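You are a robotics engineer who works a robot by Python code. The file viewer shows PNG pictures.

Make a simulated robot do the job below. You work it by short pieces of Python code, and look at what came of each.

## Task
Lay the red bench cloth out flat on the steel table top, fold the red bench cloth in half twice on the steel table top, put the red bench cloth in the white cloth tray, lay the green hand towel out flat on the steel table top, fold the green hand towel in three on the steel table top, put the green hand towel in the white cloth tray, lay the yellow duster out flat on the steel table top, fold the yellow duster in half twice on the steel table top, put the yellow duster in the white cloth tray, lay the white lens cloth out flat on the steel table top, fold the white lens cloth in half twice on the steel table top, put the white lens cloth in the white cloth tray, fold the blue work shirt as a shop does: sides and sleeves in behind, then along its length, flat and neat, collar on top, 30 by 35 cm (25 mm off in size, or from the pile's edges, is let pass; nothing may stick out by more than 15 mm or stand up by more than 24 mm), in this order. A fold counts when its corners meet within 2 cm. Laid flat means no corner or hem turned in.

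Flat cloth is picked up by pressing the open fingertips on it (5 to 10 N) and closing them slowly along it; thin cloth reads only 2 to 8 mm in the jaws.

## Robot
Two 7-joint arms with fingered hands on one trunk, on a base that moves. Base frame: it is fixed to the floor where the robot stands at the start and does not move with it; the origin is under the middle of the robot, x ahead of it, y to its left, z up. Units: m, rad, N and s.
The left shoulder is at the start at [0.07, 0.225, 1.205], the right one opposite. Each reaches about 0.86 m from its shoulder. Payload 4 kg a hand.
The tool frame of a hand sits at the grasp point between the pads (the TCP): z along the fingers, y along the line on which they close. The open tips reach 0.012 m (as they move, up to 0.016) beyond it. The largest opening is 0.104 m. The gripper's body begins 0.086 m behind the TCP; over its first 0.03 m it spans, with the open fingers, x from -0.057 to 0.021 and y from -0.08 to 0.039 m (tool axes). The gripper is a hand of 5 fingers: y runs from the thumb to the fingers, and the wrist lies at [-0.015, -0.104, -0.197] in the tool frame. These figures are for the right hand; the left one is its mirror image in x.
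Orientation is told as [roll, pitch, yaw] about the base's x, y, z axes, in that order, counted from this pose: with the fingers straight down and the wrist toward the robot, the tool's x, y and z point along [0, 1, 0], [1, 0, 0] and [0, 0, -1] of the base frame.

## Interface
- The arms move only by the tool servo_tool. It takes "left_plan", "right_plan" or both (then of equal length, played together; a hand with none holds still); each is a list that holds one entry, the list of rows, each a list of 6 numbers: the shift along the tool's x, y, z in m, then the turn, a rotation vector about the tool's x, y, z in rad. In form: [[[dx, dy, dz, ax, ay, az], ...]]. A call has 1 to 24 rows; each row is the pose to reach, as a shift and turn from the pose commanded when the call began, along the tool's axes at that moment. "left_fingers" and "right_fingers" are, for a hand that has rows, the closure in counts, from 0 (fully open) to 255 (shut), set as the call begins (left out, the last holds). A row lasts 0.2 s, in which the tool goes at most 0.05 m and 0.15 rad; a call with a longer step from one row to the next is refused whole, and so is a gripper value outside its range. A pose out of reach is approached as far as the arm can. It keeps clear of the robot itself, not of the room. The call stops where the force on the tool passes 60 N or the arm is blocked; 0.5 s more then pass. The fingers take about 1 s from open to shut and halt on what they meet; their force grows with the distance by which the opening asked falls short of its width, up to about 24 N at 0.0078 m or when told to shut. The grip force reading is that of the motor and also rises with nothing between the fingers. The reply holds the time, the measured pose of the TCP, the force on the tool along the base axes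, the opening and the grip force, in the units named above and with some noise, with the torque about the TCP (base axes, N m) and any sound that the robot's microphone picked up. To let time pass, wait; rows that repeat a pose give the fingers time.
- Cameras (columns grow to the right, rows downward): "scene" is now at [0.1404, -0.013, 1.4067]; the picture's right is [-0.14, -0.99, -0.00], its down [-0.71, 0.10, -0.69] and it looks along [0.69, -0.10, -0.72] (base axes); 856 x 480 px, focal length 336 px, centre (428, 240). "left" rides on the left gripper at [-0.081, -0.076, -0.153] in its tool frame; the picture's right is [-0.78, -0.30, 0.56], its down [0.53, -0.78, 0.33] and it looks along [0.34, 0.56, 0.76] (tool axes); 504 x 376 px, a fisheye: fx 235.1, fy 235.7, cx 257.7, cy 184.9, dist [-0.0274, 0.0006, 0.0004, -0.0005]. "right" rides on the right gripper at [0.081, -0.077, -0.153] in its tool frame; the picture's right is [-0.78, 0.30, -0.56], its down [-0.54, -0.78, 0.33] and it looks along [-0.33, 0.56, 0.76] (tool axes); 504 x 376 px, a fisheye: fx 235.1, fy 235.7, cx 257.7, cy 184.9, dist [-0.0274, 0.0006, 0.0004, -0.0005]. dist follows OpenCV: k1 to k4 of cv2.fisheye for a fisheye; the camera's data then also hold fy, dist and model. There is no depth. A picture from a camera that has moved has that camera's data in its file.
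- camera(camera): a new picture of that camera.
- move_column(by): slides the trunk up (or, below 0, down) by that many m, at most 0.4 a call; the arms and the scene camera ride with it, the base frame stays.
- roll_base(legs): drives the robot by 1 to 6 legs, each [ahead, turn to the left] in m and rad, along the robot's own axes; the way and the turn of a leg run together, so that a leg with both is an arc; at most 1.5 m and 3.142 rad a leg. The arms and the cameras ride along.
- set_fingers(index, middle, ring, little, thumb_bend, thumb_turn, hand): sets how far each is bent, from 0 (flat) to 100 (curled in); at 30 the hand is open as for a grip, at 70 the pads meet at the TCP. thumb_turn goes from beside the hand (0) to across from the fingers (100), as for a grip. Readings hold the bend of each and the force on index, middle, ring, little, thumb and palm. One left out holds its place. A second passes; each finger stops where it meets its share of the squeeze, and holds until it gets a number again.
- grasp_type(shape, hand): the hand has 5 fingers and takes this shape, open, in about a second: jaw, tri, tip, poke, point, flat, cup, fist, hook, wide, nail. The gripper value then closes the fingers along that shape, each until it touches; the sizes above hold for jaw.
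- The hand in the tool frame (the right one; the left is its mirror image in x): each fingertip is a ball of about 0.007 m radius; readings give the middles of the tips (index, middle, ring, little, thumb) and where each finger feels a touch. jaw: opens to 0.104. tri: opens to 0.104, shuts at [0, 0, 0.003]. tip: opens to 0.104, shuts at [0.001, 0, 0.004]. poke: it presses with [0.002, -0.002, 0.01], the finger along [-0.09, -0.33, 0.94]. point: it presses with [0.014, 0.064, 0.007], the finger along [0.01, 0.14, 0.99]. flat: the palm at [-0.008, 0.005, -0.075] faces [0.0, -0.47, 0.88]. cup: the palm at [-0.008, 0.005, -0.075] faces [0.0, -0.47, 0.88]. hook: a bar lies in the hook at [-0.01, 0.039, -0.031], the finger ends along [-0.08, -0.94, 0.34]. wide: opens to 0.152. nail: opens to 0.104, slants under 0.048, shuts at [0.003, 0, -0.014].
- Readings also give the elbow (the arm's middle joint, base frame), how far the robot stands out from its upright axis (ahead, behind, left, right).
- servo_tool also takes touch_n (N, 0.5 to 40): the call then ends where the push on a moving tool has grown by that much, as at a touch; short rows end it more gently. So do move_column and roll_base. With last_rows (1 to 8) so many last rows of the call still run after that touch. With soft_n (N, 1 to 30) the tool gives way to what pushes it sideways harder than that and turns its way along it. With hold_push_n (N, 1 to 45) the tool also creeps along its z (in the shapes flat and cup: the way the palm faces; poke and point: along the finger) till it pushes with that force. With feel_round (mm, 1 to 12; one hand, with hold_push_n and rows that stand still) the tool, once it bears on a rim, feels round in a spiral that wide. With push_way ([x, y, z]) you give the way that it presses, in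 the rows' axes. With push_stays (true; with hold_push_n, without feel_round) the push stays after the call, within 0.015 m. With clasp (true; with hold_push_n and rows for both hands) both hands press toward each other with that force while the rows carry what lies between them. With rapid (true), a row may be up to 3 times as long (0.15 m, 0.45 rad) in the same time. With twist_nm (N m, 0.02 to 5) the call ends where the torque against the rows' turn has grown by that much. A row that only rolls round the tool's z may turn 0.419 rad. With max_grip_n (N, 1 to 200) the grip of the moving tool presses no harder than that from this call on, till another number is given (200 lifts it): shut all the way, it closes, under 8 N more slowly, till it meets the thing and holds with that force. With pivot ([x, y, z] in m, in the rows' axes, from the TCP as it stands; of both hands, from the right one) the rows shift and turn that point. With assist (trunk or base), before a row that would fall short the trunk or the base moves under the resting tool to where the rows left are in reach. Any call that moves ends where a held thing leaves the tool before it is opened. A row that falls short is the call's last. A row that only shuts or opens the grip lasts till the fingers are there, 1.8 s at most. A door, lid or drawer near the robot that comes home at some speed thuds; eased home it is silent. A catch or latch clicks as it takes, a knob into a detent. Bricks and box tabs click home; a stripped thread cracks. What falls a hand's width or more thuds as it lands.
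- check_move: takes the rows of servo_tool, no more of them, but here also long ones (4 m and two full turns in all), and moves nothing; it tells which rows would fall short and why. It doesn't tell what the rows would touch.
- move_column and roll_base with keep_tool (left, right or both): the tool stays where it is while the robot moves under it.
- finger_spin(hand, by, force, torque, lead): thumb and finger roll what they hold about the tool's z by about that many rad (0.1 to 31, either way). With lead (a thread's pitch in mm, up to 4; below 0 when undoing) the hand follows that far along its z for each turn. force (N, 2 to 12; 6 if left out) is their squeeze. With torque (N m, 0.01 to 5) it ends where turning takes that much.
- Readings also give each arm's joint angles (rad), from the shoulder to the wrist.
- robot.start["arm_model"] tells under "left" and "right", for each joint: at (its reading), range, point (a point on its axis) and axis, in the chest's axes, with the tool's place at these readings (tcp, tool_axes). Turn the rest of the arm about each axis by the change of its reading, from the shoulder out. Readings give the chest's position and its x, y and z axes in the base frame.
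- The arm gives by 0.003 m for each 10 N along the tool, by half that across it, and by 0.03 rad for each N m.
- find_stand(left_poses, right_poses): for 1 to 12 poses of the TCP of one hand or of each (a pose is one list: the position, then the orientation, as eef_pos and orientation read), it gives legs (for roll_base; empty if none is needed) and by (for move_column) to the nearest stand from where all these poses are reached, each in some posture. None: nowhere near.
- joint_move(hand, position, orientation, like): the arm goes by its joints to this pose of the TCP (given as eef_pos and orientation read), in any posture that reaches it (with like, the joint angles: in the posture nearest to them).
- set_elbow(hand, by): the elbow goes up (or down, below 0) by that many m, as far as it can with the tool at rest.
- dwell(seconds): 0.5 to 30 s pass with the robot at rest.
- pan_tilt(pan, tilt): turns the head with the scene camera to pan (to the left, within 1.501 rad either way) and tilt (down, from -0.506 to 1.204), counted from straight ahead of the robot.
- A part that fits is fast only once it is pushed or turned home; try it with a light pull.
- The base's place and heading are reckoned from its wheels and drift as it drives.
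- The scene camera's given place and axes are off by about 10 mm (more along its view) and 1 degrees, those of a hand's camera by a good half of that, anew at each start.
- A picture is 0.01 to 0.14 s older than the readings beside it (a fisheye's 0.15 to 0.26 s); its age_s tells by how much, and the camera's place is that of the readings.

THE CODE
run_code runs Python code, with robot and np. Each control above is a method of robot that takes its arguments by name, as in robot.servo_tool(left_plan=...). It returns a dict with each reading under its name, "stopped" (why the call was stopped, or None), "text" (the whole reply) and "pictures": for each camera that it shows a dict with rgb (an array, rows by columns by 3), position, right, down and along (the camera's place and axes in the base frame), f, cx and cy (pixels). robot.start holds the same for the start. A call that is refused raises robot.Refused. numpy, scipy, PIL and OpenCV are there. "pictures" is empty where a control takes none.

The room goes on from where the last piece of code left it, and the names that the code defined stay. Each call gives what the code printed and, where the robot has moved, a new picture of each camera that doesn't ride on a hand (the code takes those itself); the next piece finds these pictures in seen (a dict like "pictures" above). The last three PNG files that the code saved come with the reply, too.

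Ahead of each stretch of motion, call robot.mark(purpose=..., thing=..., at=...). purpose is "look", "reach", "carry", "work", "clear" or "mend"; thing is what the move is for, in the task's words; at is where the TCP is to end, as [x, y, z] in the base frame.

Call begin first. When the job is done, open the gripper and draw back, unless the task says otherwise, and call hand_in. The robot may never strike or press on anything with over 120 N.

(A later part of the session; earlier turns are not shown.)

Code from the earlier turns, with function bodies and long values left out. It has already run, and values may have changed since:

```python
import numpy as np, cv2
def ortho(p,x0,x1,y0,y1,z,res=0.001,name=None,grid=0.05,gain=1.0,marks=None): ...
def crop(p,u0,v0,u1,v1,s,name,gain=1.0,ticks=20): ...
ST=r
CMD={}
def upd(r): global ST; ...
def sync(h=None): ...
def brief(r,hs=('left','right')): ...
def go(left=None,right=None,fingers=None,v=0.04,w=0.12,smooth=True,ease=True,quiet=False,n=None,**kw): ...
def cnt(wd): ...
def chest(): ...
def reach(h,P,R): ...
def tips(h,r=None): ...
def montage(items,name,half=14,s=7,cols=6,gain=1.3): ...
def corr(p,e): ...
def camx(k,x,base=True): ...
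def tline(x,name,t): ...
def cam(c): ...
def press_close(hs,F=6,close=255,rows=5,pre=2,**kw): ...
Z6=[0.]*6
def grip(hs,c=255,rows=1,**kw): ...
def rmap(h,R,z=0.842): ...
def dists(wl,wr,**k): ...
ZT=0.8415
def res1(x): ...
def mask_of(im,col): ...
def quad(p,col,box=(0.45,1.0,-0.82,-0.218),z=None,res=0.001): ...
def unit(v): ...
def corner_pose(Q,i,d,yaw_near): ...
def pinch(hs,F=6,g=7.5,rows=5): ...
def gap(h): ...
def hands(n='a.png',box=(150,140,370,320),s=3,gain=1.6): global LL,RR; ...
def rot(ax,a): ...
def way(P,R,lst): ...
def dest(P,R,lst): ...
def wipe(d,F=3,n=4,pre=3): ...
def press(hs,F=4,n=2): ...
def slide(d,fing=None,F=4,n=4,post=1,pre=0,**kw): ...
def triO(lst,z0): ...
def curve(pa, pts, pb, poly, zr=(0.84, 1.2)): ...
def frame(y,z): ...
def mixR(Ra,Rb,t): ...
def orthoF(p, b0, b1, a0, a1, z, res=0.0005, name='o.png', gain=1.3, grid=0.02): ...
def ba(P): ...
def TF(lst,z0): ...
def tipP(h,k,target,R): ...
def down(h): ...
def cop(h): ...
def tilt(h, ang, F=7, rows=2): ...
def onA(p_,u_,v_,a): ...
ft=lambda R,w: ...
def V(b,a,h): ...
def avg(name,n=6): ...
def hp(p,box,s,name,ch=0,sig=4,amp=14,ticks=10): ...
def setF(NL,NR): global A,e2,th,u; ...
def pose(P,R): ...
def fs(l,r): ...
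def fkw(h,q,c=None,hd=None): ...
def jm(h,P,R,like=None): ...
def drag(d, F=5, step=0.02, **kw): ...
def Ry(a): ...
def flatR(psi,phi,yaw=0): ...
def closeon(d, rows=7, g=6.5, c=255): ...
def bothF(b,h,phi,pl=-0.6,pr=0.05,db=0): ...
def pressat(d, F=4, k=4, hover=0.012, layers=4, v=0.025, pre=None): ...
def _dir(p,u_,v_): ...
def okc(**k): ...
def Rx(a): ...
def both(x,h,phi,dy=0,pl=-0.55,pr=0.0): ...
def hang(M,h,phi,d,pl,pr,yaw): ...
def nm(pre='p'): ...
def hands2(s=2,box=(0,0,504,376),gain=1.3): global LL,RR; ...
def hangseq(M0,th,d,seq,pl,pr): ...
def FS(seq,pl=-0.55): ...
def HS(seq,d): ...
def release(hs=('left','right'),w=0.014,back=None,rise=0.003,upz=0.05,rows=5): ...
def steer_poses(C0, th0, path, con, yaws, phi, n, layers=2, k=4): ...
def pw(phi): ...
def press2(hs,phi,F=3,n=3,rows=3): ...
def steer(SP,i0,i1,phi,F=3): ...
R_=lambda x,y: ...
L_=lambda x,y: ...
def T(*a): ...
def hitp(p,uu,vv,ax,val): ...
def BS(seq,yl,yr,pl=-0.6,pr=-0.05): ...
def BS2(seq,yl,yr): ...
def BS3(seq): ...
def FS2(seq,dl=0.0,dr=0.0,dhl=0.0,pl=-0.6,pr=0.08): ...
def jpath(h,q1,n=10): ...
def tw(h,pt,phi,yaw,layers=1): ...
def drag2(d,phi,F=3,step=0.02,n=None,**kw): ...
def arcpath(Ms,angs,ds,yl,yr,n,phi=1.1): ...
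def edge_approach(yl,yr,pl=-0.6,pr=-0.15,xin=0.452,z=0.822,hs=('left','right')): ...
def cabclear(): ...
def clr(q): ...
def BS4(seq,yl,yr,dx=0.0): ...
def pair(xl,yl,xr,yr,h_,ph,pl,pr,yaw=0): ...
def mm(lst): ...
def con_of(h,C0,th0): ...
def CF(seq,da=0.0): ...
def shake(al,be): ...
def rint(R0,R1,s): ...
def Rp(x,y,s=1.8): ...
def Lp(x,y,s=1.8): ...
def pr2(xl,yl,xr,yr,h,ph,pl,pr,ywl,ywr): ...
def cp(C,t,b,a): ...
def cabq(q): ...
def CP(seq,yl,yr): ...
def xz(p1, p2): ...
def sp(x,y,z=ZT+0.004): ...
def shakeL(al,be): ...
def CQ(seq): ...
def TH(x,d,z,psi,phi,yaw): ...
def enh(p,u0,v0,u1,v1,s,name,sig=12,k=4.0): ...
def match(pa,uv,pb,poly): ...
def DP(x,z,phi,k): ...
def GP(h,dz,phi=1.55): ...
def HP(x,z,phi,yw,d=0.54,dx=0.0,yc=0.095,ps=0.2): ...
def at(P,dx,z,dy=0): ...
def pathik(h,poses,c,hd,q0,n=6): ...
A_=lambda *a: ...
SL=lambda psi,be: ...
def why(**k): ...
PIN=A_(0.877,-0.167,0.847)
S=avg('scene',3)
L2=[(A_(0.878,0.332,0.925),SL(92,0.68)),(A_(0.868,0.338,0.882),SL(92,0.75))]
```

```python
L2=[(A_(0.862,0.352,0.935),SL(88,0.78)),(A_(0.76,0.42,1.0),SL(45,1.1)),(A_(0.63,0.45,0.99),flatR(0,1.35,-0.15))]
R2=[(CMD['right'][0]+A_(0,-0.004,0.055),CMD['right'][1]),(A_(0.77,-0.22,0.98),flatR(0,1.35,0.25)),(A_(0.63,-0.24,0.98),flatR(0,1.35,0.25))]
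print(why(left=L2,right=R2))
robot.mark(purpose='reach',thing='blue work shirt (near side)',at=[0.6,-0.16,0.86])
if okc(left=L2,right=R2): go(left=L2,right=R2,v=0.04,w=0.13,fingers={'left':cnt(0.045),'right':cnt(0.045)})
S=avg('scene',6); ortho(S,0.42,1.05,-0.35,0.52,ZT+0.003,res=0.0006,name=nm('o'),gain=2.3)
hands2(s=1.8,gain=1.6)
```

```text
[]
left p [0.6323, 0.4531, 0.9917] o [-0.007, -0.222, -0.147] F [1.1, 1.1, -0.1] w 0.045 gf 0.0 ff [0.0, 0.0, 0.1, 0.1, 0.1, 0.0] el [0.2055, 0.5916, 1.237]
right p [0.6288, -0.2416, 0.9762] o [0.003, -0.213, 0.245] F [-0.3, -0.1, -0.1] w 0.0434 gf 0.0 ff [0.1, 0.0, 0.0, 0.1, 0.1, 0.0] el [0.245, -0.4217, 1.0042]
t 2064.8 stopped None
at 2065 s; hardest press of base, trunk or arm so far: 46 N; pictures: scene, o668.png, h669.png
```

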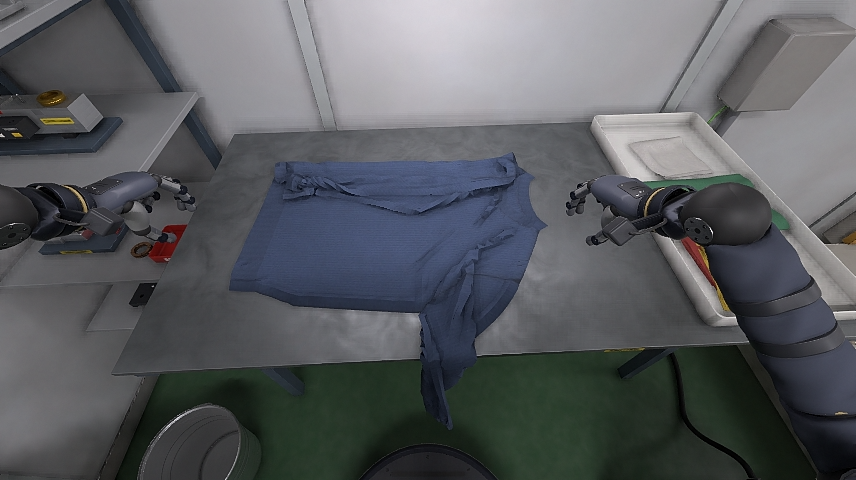

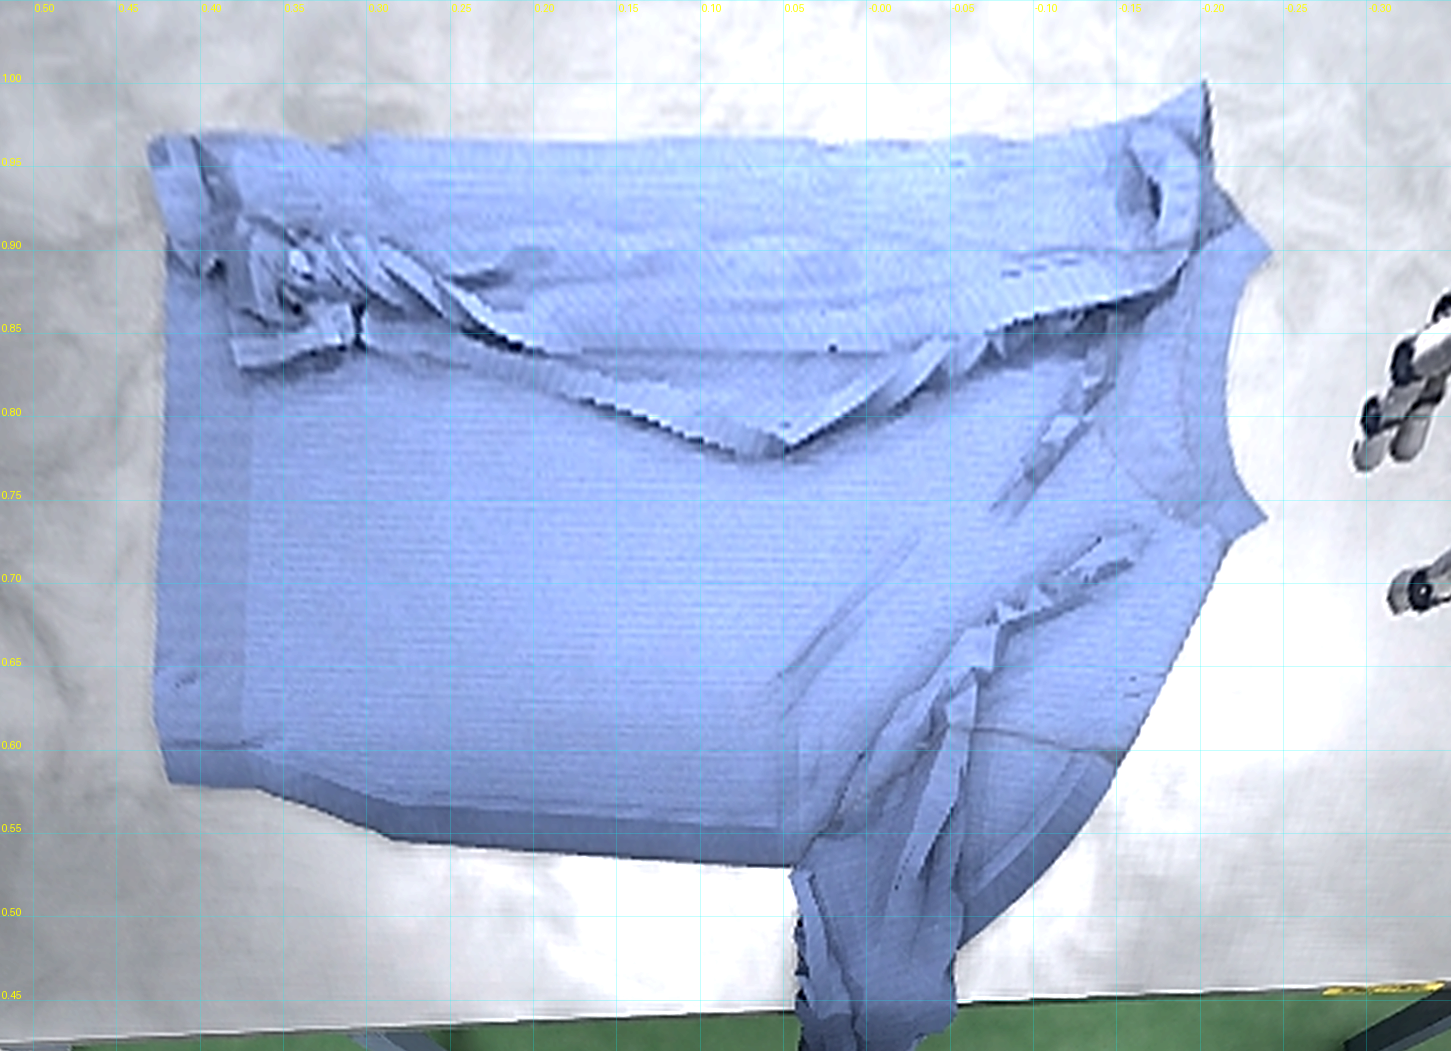

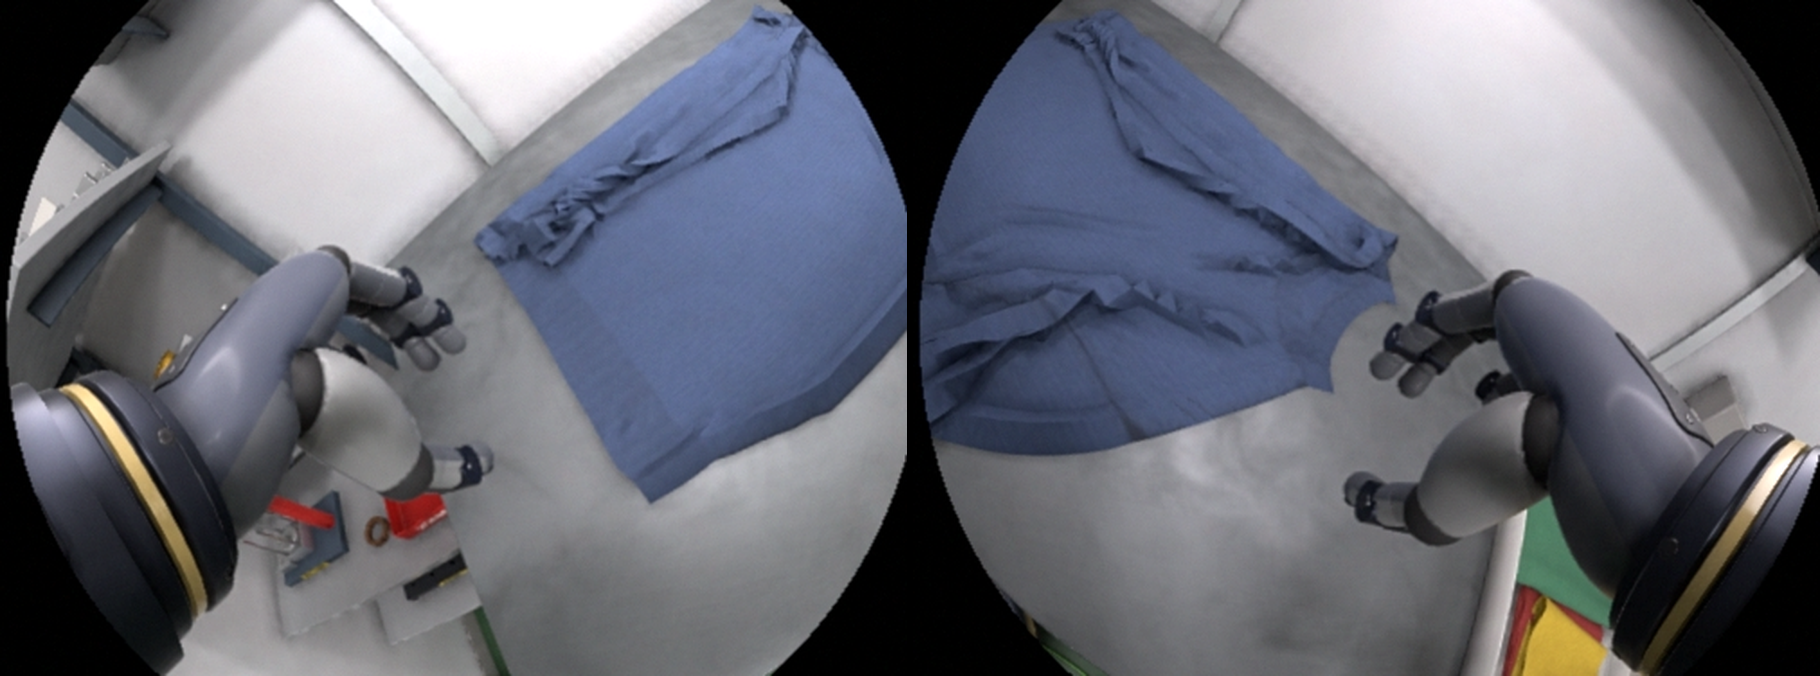

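```python
LL=avg('left',4); RR=avg('right',4)
ortho(RR,0.44,0.80,-0.28,0.10,ZT+0.003,res=0.0004,name=nm('o'),gain=2.3,grid=0.02)
ortho(LL,0.50,1.0,0.10,0.48,ZT+0.003,res=0.0005,name=nm('o'),gain=2.3,grid=0.02)
```

```text
at 2065 s; hardest press of base, trunk or arm so far: 46 N; pictures: o670.png, o671.png
```

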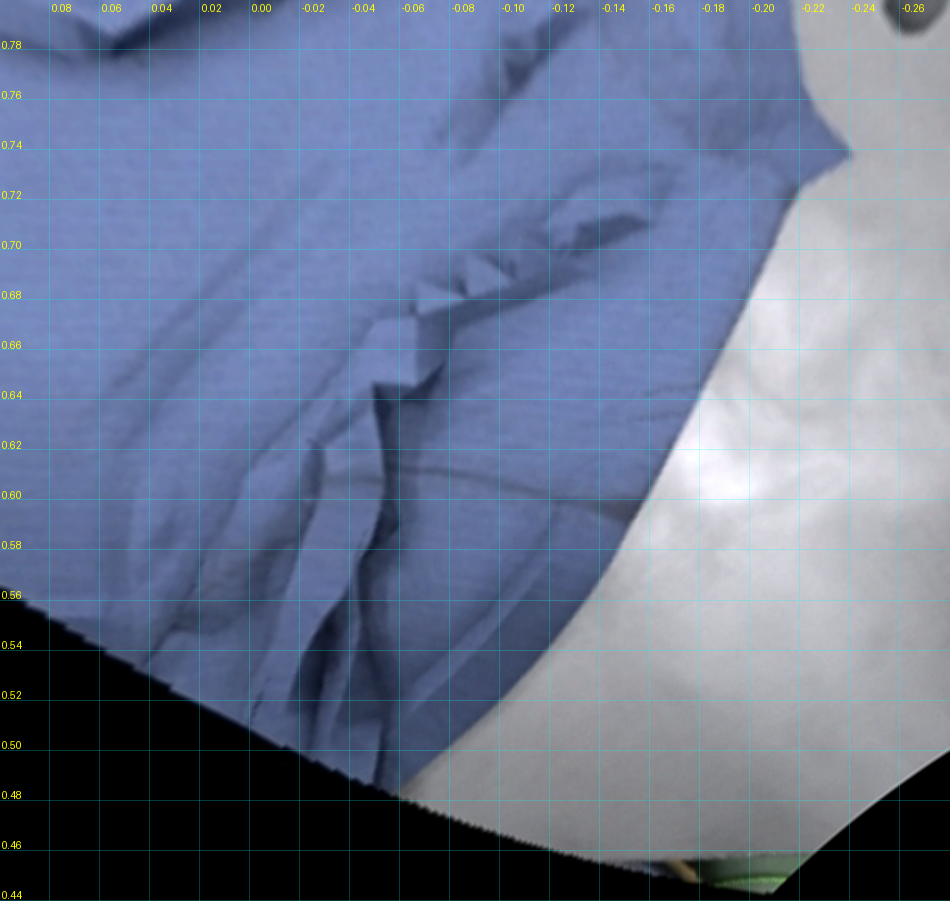

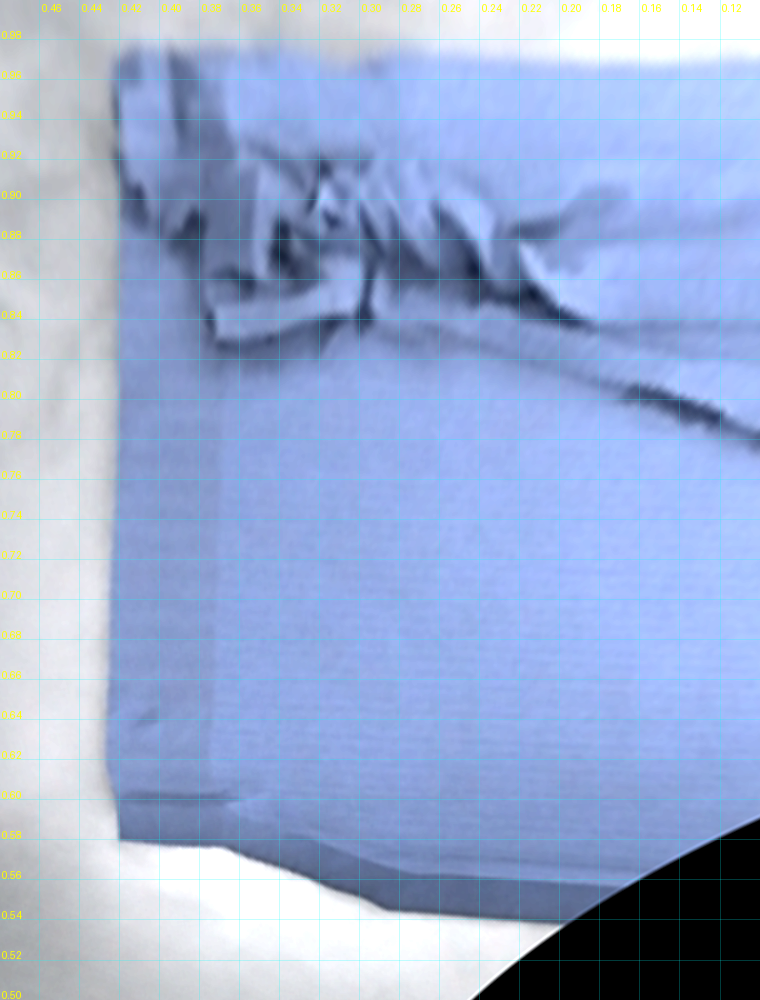

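```python
phi=1.52
RLp=flatR(0,phi,-0.1); RRp=flatR(0,phi,-0.26)
PLp=A_(0.574,0.315,ZT+0.0145); PRp=A_(0.586,-0.120,ZT+0.0145)
L2=[(PLp+A_(0.01,0.03,0.06),rint(CMD['left'][1],RLp,0.7)),(PLp,RLp)]
R2=[(PRp+A_(0.01,-0.03,0.06),rint(CMD['right'][1],RRp,0.7)),(PRp,RRp)]
print(why(left=L2,right=R2))
if okc(left=L2,right=R2):
    go(left=L2,right=R2,v=0.03,w=0.12)
    press2(('left','right'),phi,F=4,n=2)
    print(tips('left'),tips('right'),cabclear())
    robot.mark(purpose='work',thing='blue work shirt (smooth near shoulder)',at=[0.576,-0.168,0.853])
    drag2({'left':(A_(0,0,0),0.0),'right':(A_(-0.012,-0.052,0),0.24)},phi,F=4,n=6)
S=avg('scene',4); ortho(S,0.42,1.05,-0.35,0.52,ZT+0.003,res=0.0006,name=nm('o'),gain=2.3)
hands2(s=1.8,gain=1.6)
```

```text
[]
left p [0.5735, 0.3161, 0.8585] o [-0.001, -0.048, -0.103] F [0.0, 0.1, 0.2] w 0.045 gf 0.1 ff [0.0, 0.0, 0.0, 0.0, 0.0, 0.1] el [0.2763, 0.5706, 1.1529]
right p [0.5859, -0.1198, 0.8545] o [0.0, -0.049, -0.261] F [0.6, -0.3, 0.2] w 0.0434 gf 0.0 ff [0.0, 0.0, 0.1, 0.0, 0.1, 0.0] el [0.2462, -0.2837, 0.928]
t 2067.2 stopped None 
press [([0.5746, 0.3153, 0.8542], [-0.7, -0.1, 2.0], [0.0, 0.0, 0.0, 0.0, 1.3, 0.1]), ([0.586, -0.1197, 0.8545], [1.1, -0.1, 5.4], [0.0, 0.1, 0.0, 0.0, 0.0, 0.0])]
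press [([0.5742, 0.3153, 0.854], [-0.2, -0.2, 4.6], [0.1, 0.0, 0.0, 0.0, 4.3, 0.0]), ([0.586, -0.1198, 0.8543], [0.4, -1.3, 4.2], [0.1, 0.0, 0.0, 0.0, 0.0, 0.0])]
[[0.6026 0.3038 0.8513]
 [0.6046 0.3211 0.8508]
 [0.5672 0.3415 0.9091]
 [0.567  0.3521 0.9153]
 [0.5446 0.319  0.8496]] [[ 0.6168 -0.1188  0.8517]
 [ 0.6115 -0.1367  0.8515]
 [ 0.57   -0.1418  0.91  ]
 [ 0.5652 -0.153   0.9161]
 [ 0.557  -0.1121  0.8499]] 0.255
left p [0.5741, 0.3151, 0.8547] o [-0.003, -0.045, -0.106] F [-1.4, 0.3, 3.8] w 0.0431 gf 0.1 ff [0.0, 0.0, 0.0, 0.0, 3.7, 0.0] el [0.2776, 0.573, 1.1485]
right p [0.5746, -0.1647, 0.8549] o [0.006, -0.049, -0.027] F [0.7, -0.4, 4.4] w 0.0438 gf 0.0 ff [0.0, 0.0, 0.0, 0.0, 0.2, 0.0] el [0.2241, -0.3532, 0.953]
t 2070.9 stopped None
at 2072 s; hardest press of base, trunk or arm so far: 46 N; pictures: scene, o672.png, h673.png
```

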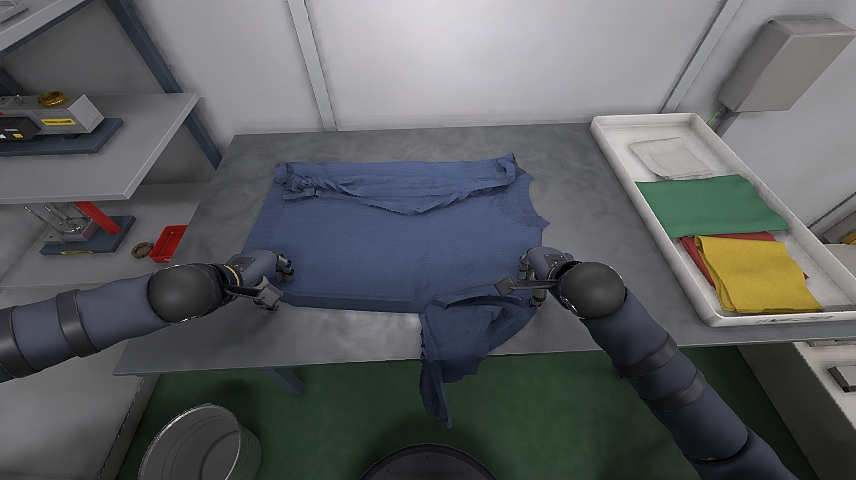

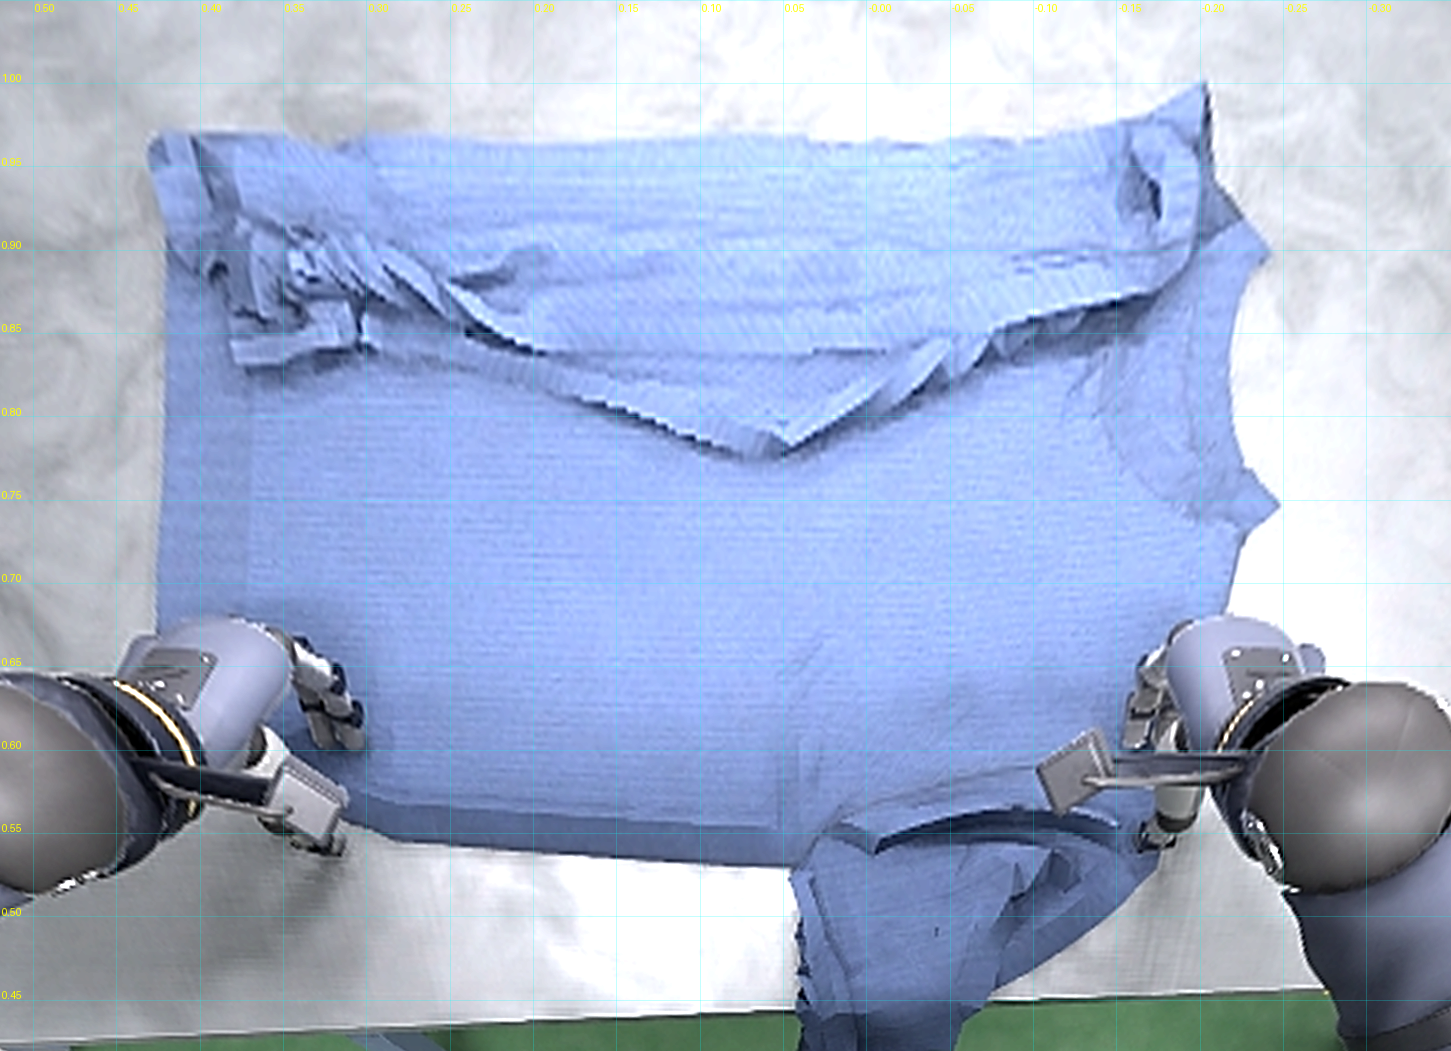

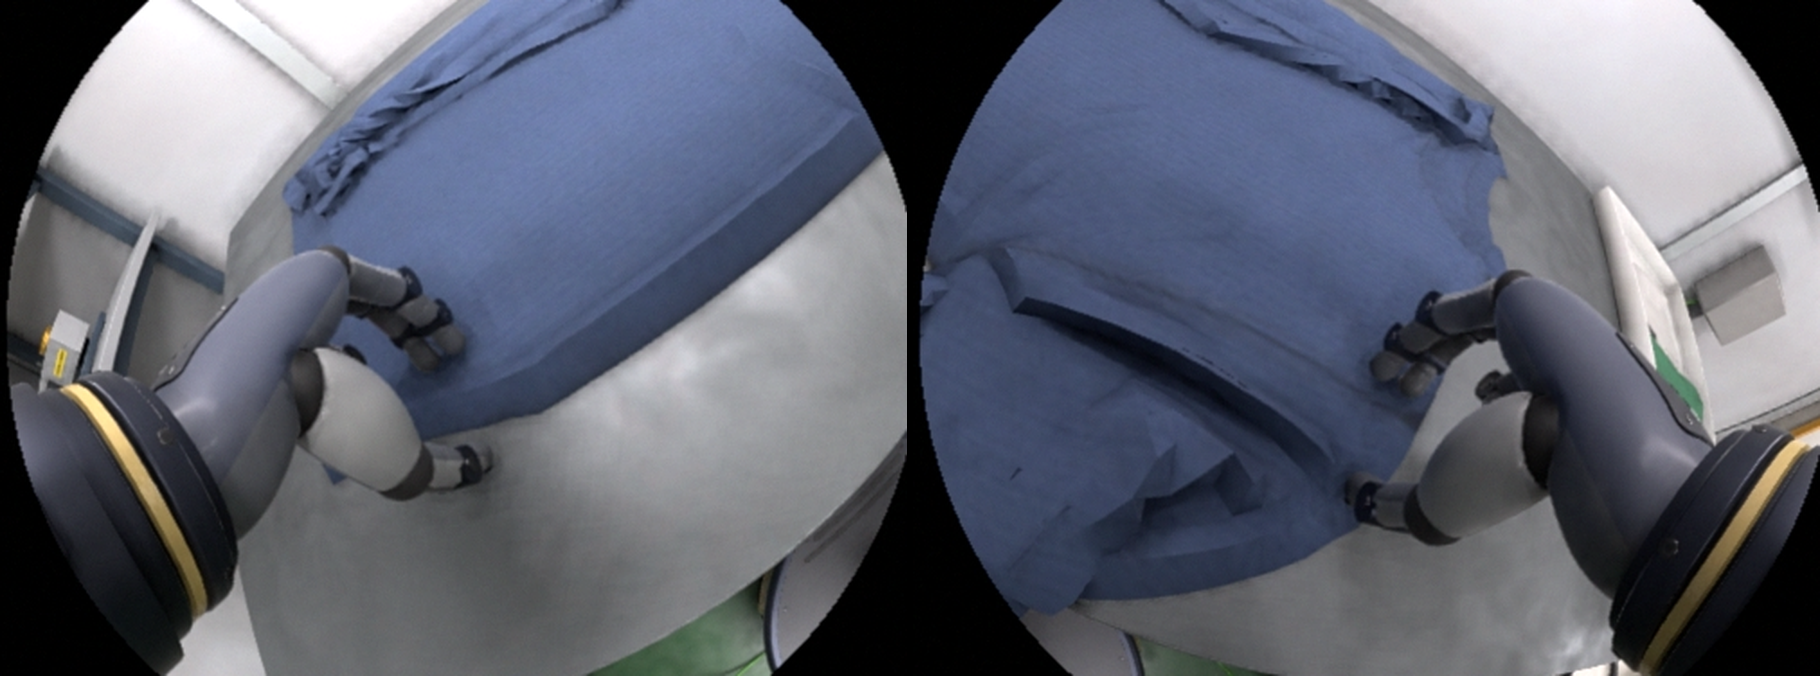

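```python
robot.mark(purpose='reach',thing='blue work shirt (near side, pinch)',at=[0.575,-0.165,0.854])
r=upd(robot.servo_tool(left_plan=[[Z6]*10],right_plan=[[Z6]*10],left_fingers=255,right_fingers=255,max_grip_n=11,hold_push_n=5,push_way=pw(phi))); brief(r); sync()
print(gap('left'),gap('right'))
hands2(s=3,box=(130,130,400,330),gain=1.8)
```

```text
left p [0.575, 0.3157, 0.8542] o [-0.001, -0.052, -0.102] F [0.5, 1.0, 6.2] w 0.0 gf 10.9 ff [0.1, 0.0, 0.0, 0.1, 1.1, 0.0] el [0.2773, 0.568, 1.1497]
right p [0.5743, -0.1647, 0.8548] o [0.006, -0.05, -0.027] F [0.0, 0.0, 5.5] w 0.0 gf 10.8 ff [0.0, 0.0, 0.0, 0.1, 0.1, 0.1] el [0.22, -0.3512, 0.9532]
t 2076.5 stopped None 
[0.0148, 0.0154] [0.0143, 0.0147]
at 2077 s; hardest press of base, trunk or arm so far: 46 N; pictures: scene, h674.png
```

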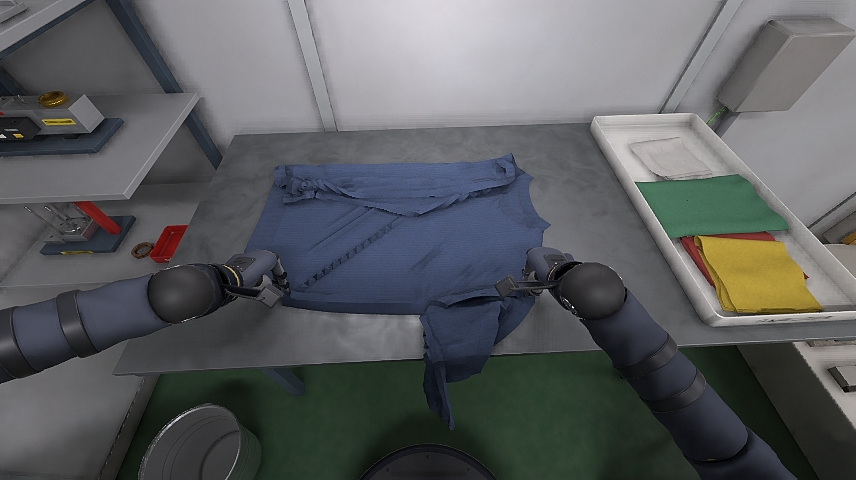

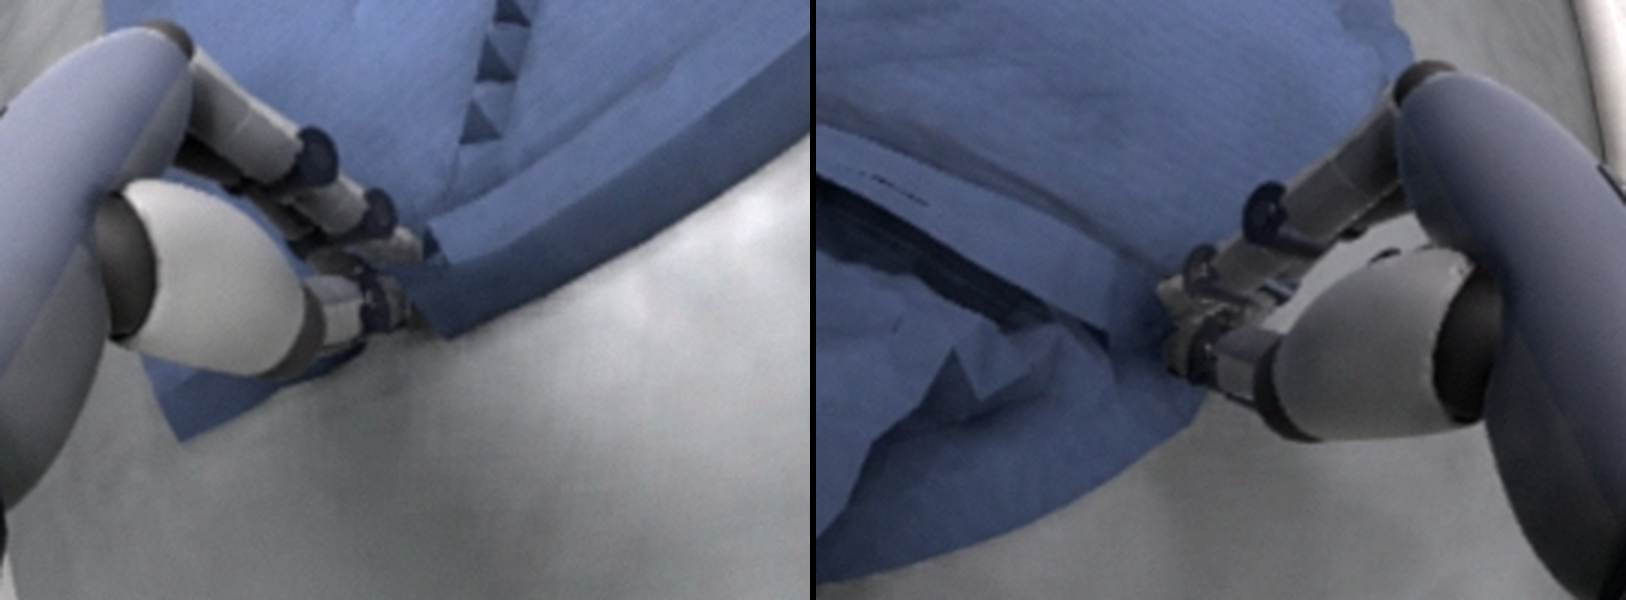

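```python
S=avg('scene',6); ortho(S,0.42,1.05,-0.35,0.52,ZT+0.003,res=0.0006,name=nm('o'),gain=2.3)
```

```text
at 2077 s; hardest press of base, trunk or arm so far: 46 N; pictures: o675.png
```

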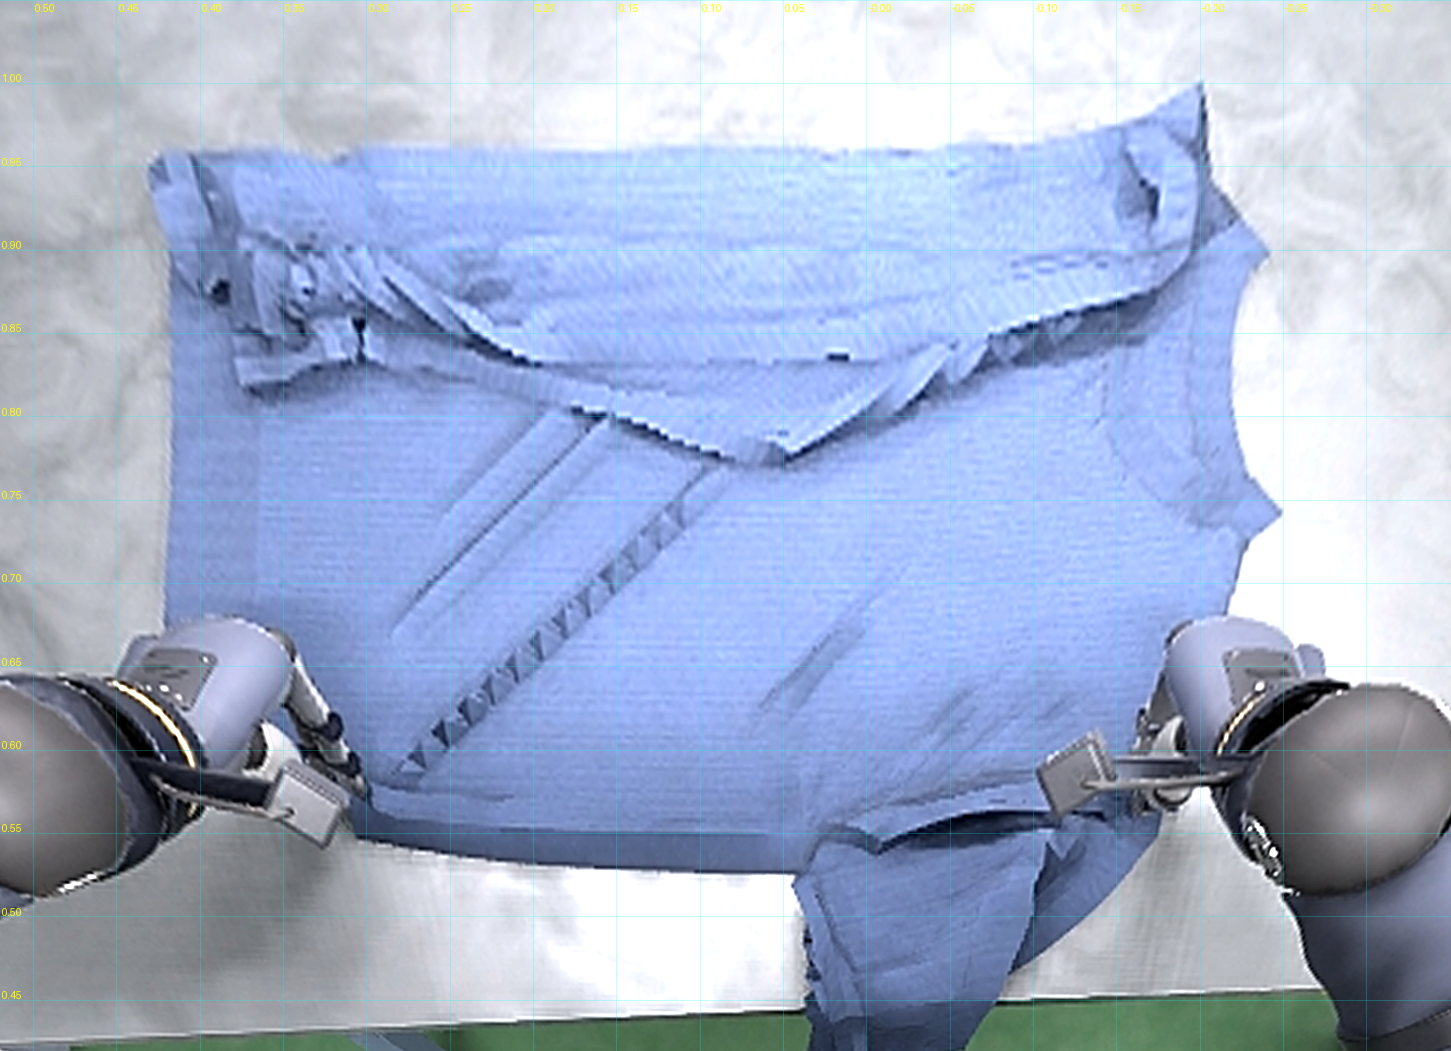

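```python
XF={'left':0.660,'right':0.666}; P0={h:CMD[h][0].copy() for h in XF}; R0={h:CMD[h][1] for h in XF}
def arcp(h,a,rs=1.0,dy=0.0):
    d=XF[h]-P0[h][0]; r=d*rs
    return (A_(XF[h]-r*np.cos(a),P0[h][1]+dy,P0[h][2]+r*np.sin(a)),R0[h])
angs=[(0.5,1.0),(1.05,0.99),(1.57,0.97),(2.1,0.95),(2.6,0.93)]
L2=[arcp('left',a,s,0.003*min(1,a)) for a,s in angs]; R2=[arcp('right',a,s,-0.002*min(1,a)) for a,s in angs]
print(L2[-1][0],R2[-1][0],why(left=L2,right=R2))
robot.mark(purpose='work',thing='blue work shirt (fold near side in)',at=[0.745,-0.166,0.866])
if okc(left=L2,right=R2): go(left=L2,right=R2,v=0.018,w=0.1)
print(gap('left'),gap('right'))
S=avg('scene',6); ortho(S,0.42,1.05,-0.35,0.52,ZT+0.003,res=0.0006,name=nm('o'),gain=2.3)
hands2(s=1.8,gain=1.6)
```

```text
[0.7277 0.3187 0.895 ] [ 0.7391 -0.1667  0.8988] []
left p [0.7255, 0.3197, 0.8935] o [-0.004, -0.049, -0.105] F [0.5, -0.8, -0.7] w 0.0 gf 11.3 ff [0.0, 0.0, 0.0, 0.0, 0.1, 0.0] el [0.36, 0.5267, 1.1273]
right p [0.7381, -0.1676, 0.8933] o [0.004, -0.044, -0.027] F [-0.2, 1.3, 0.5] w 0.0 gf 10.6 ff [0.0, 0.0, 0.0, 0.0, 0.1, 0.0] el [0.3626, -0.3046, 0.9751]
t 2080.0 stopped None 
[0.0148, 0.0154] [0.0132, 0.0147]
at 2081 s; hardest press of base, trunk or arm so far: 46 N; pictures: scene, o676.png, h677.png
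```

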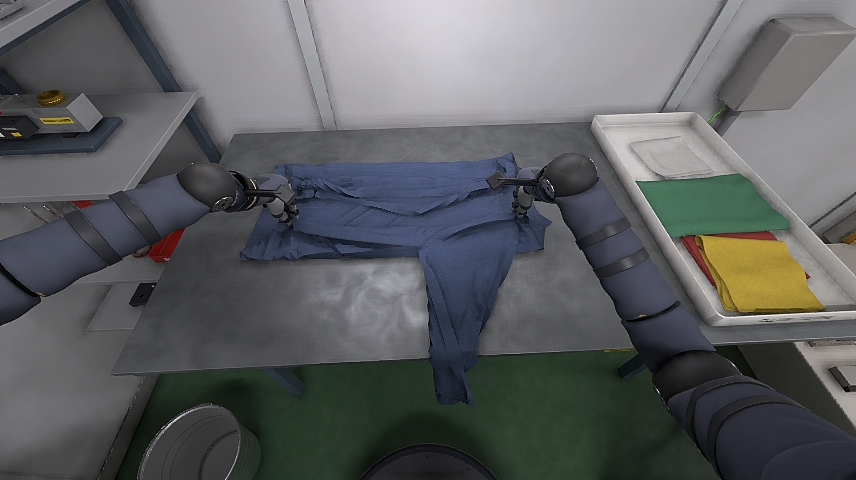

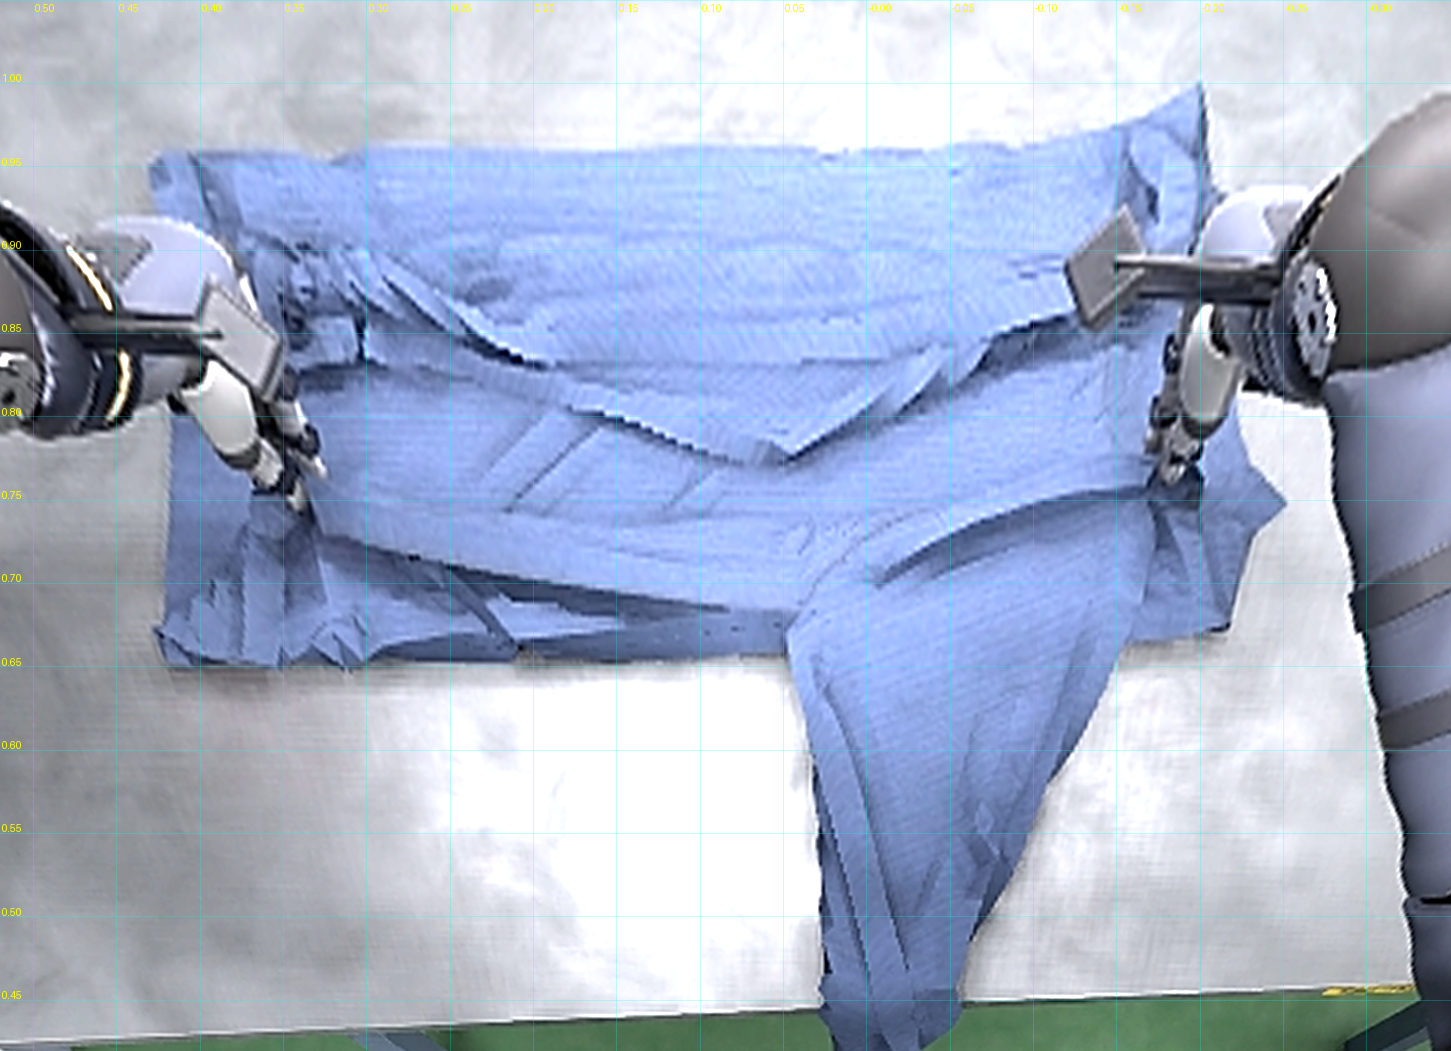

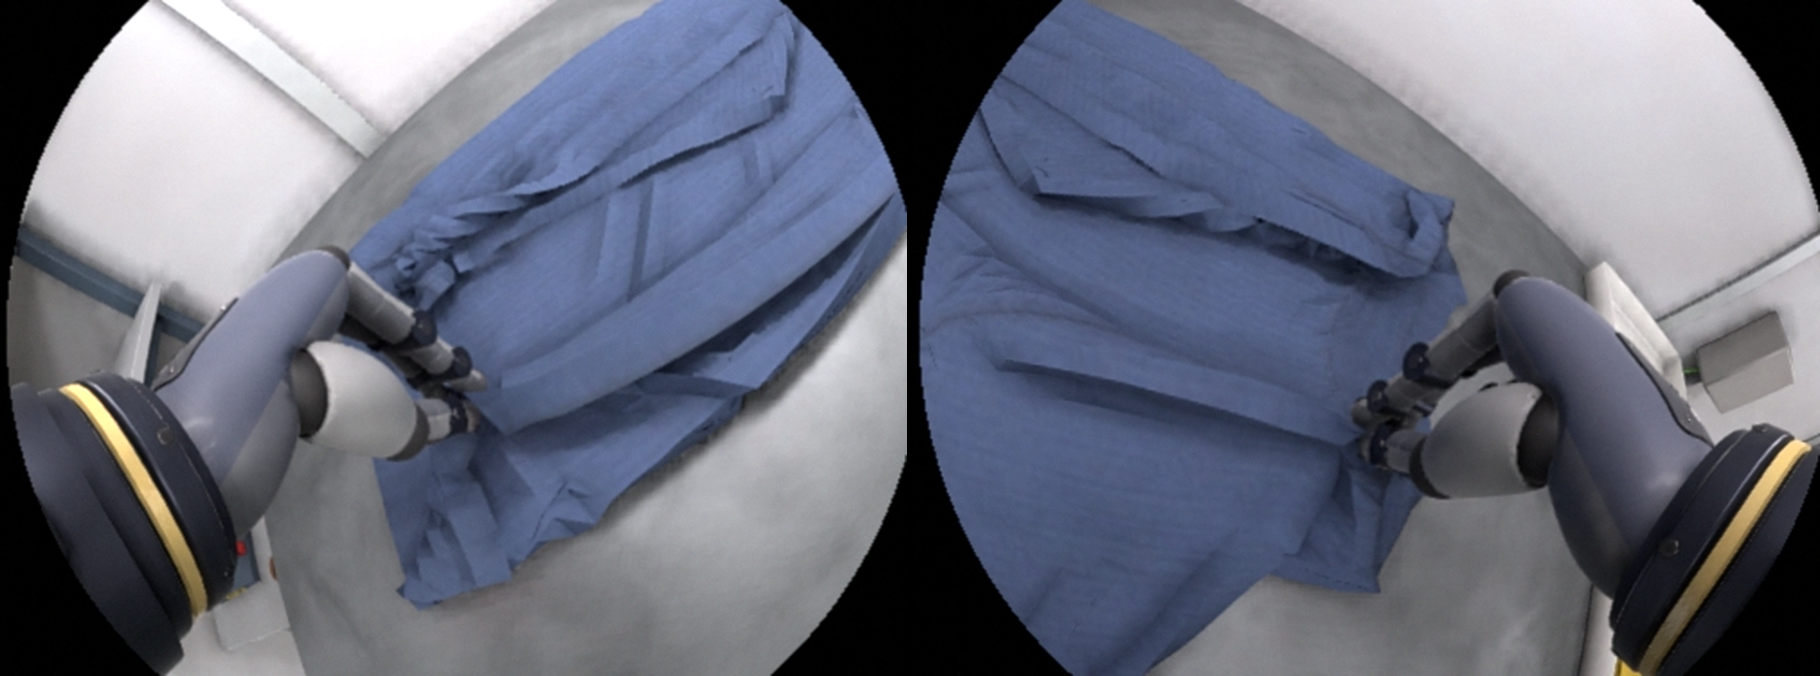

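```python
L2=[(A_(0.745,0.32,0.885),R0['left']),(A_(0.756,0.32,0.867),flatR(0,1.58,-0.1))]
R2=[(A_(0.746,-0.168,0.884),R0['right']),(A_(0.751,-0.168,0.867),flatR(0,1.58,-0.03))]
print(why(left=L2,right=R2))
if okc(left=L2,right=R2): go(left=L2,right=R2,v=0.012,w=0.1)
print(gap('left'),gap('right'))
S=avg('scene',6); ortho(S,0.42,1.05,-0.35,0.52,ZT+0.003,res=0.0006,name=nm('o'),gain=2.3)
hands2(s=1.8,gain=1.6)
```

```text
[]
left p [0.7565, 0.3195, 0.8635] o [-0.005, 0.013, -0.096] F [-1.3, -0.7, 0.8] w 0.0 gf 11.2 ff [0.1, 0.0, 0.0, 0.0, 0.0, 0.0] el [0.3914, 0.4992, 1.1171]
right p [0.7507, -0.1667, 0.863] o [-0.006, 0.009, -0.027] F [-0.1, 1.0, 0.6] w 0.0 gf 11.0 ff [0.0, 0.1, 0.0, 0.1, 0.0, 0.1] el [0.3711, -0.2966, 0.9782]
t 2082.7 stopped None 
[0.0148, 0.0154] [0.0146, 0.0147]
at 2084 s; hardest press of base, trunk or arm so far: 46 N; pictures: scene, o678.png, h679.png
```

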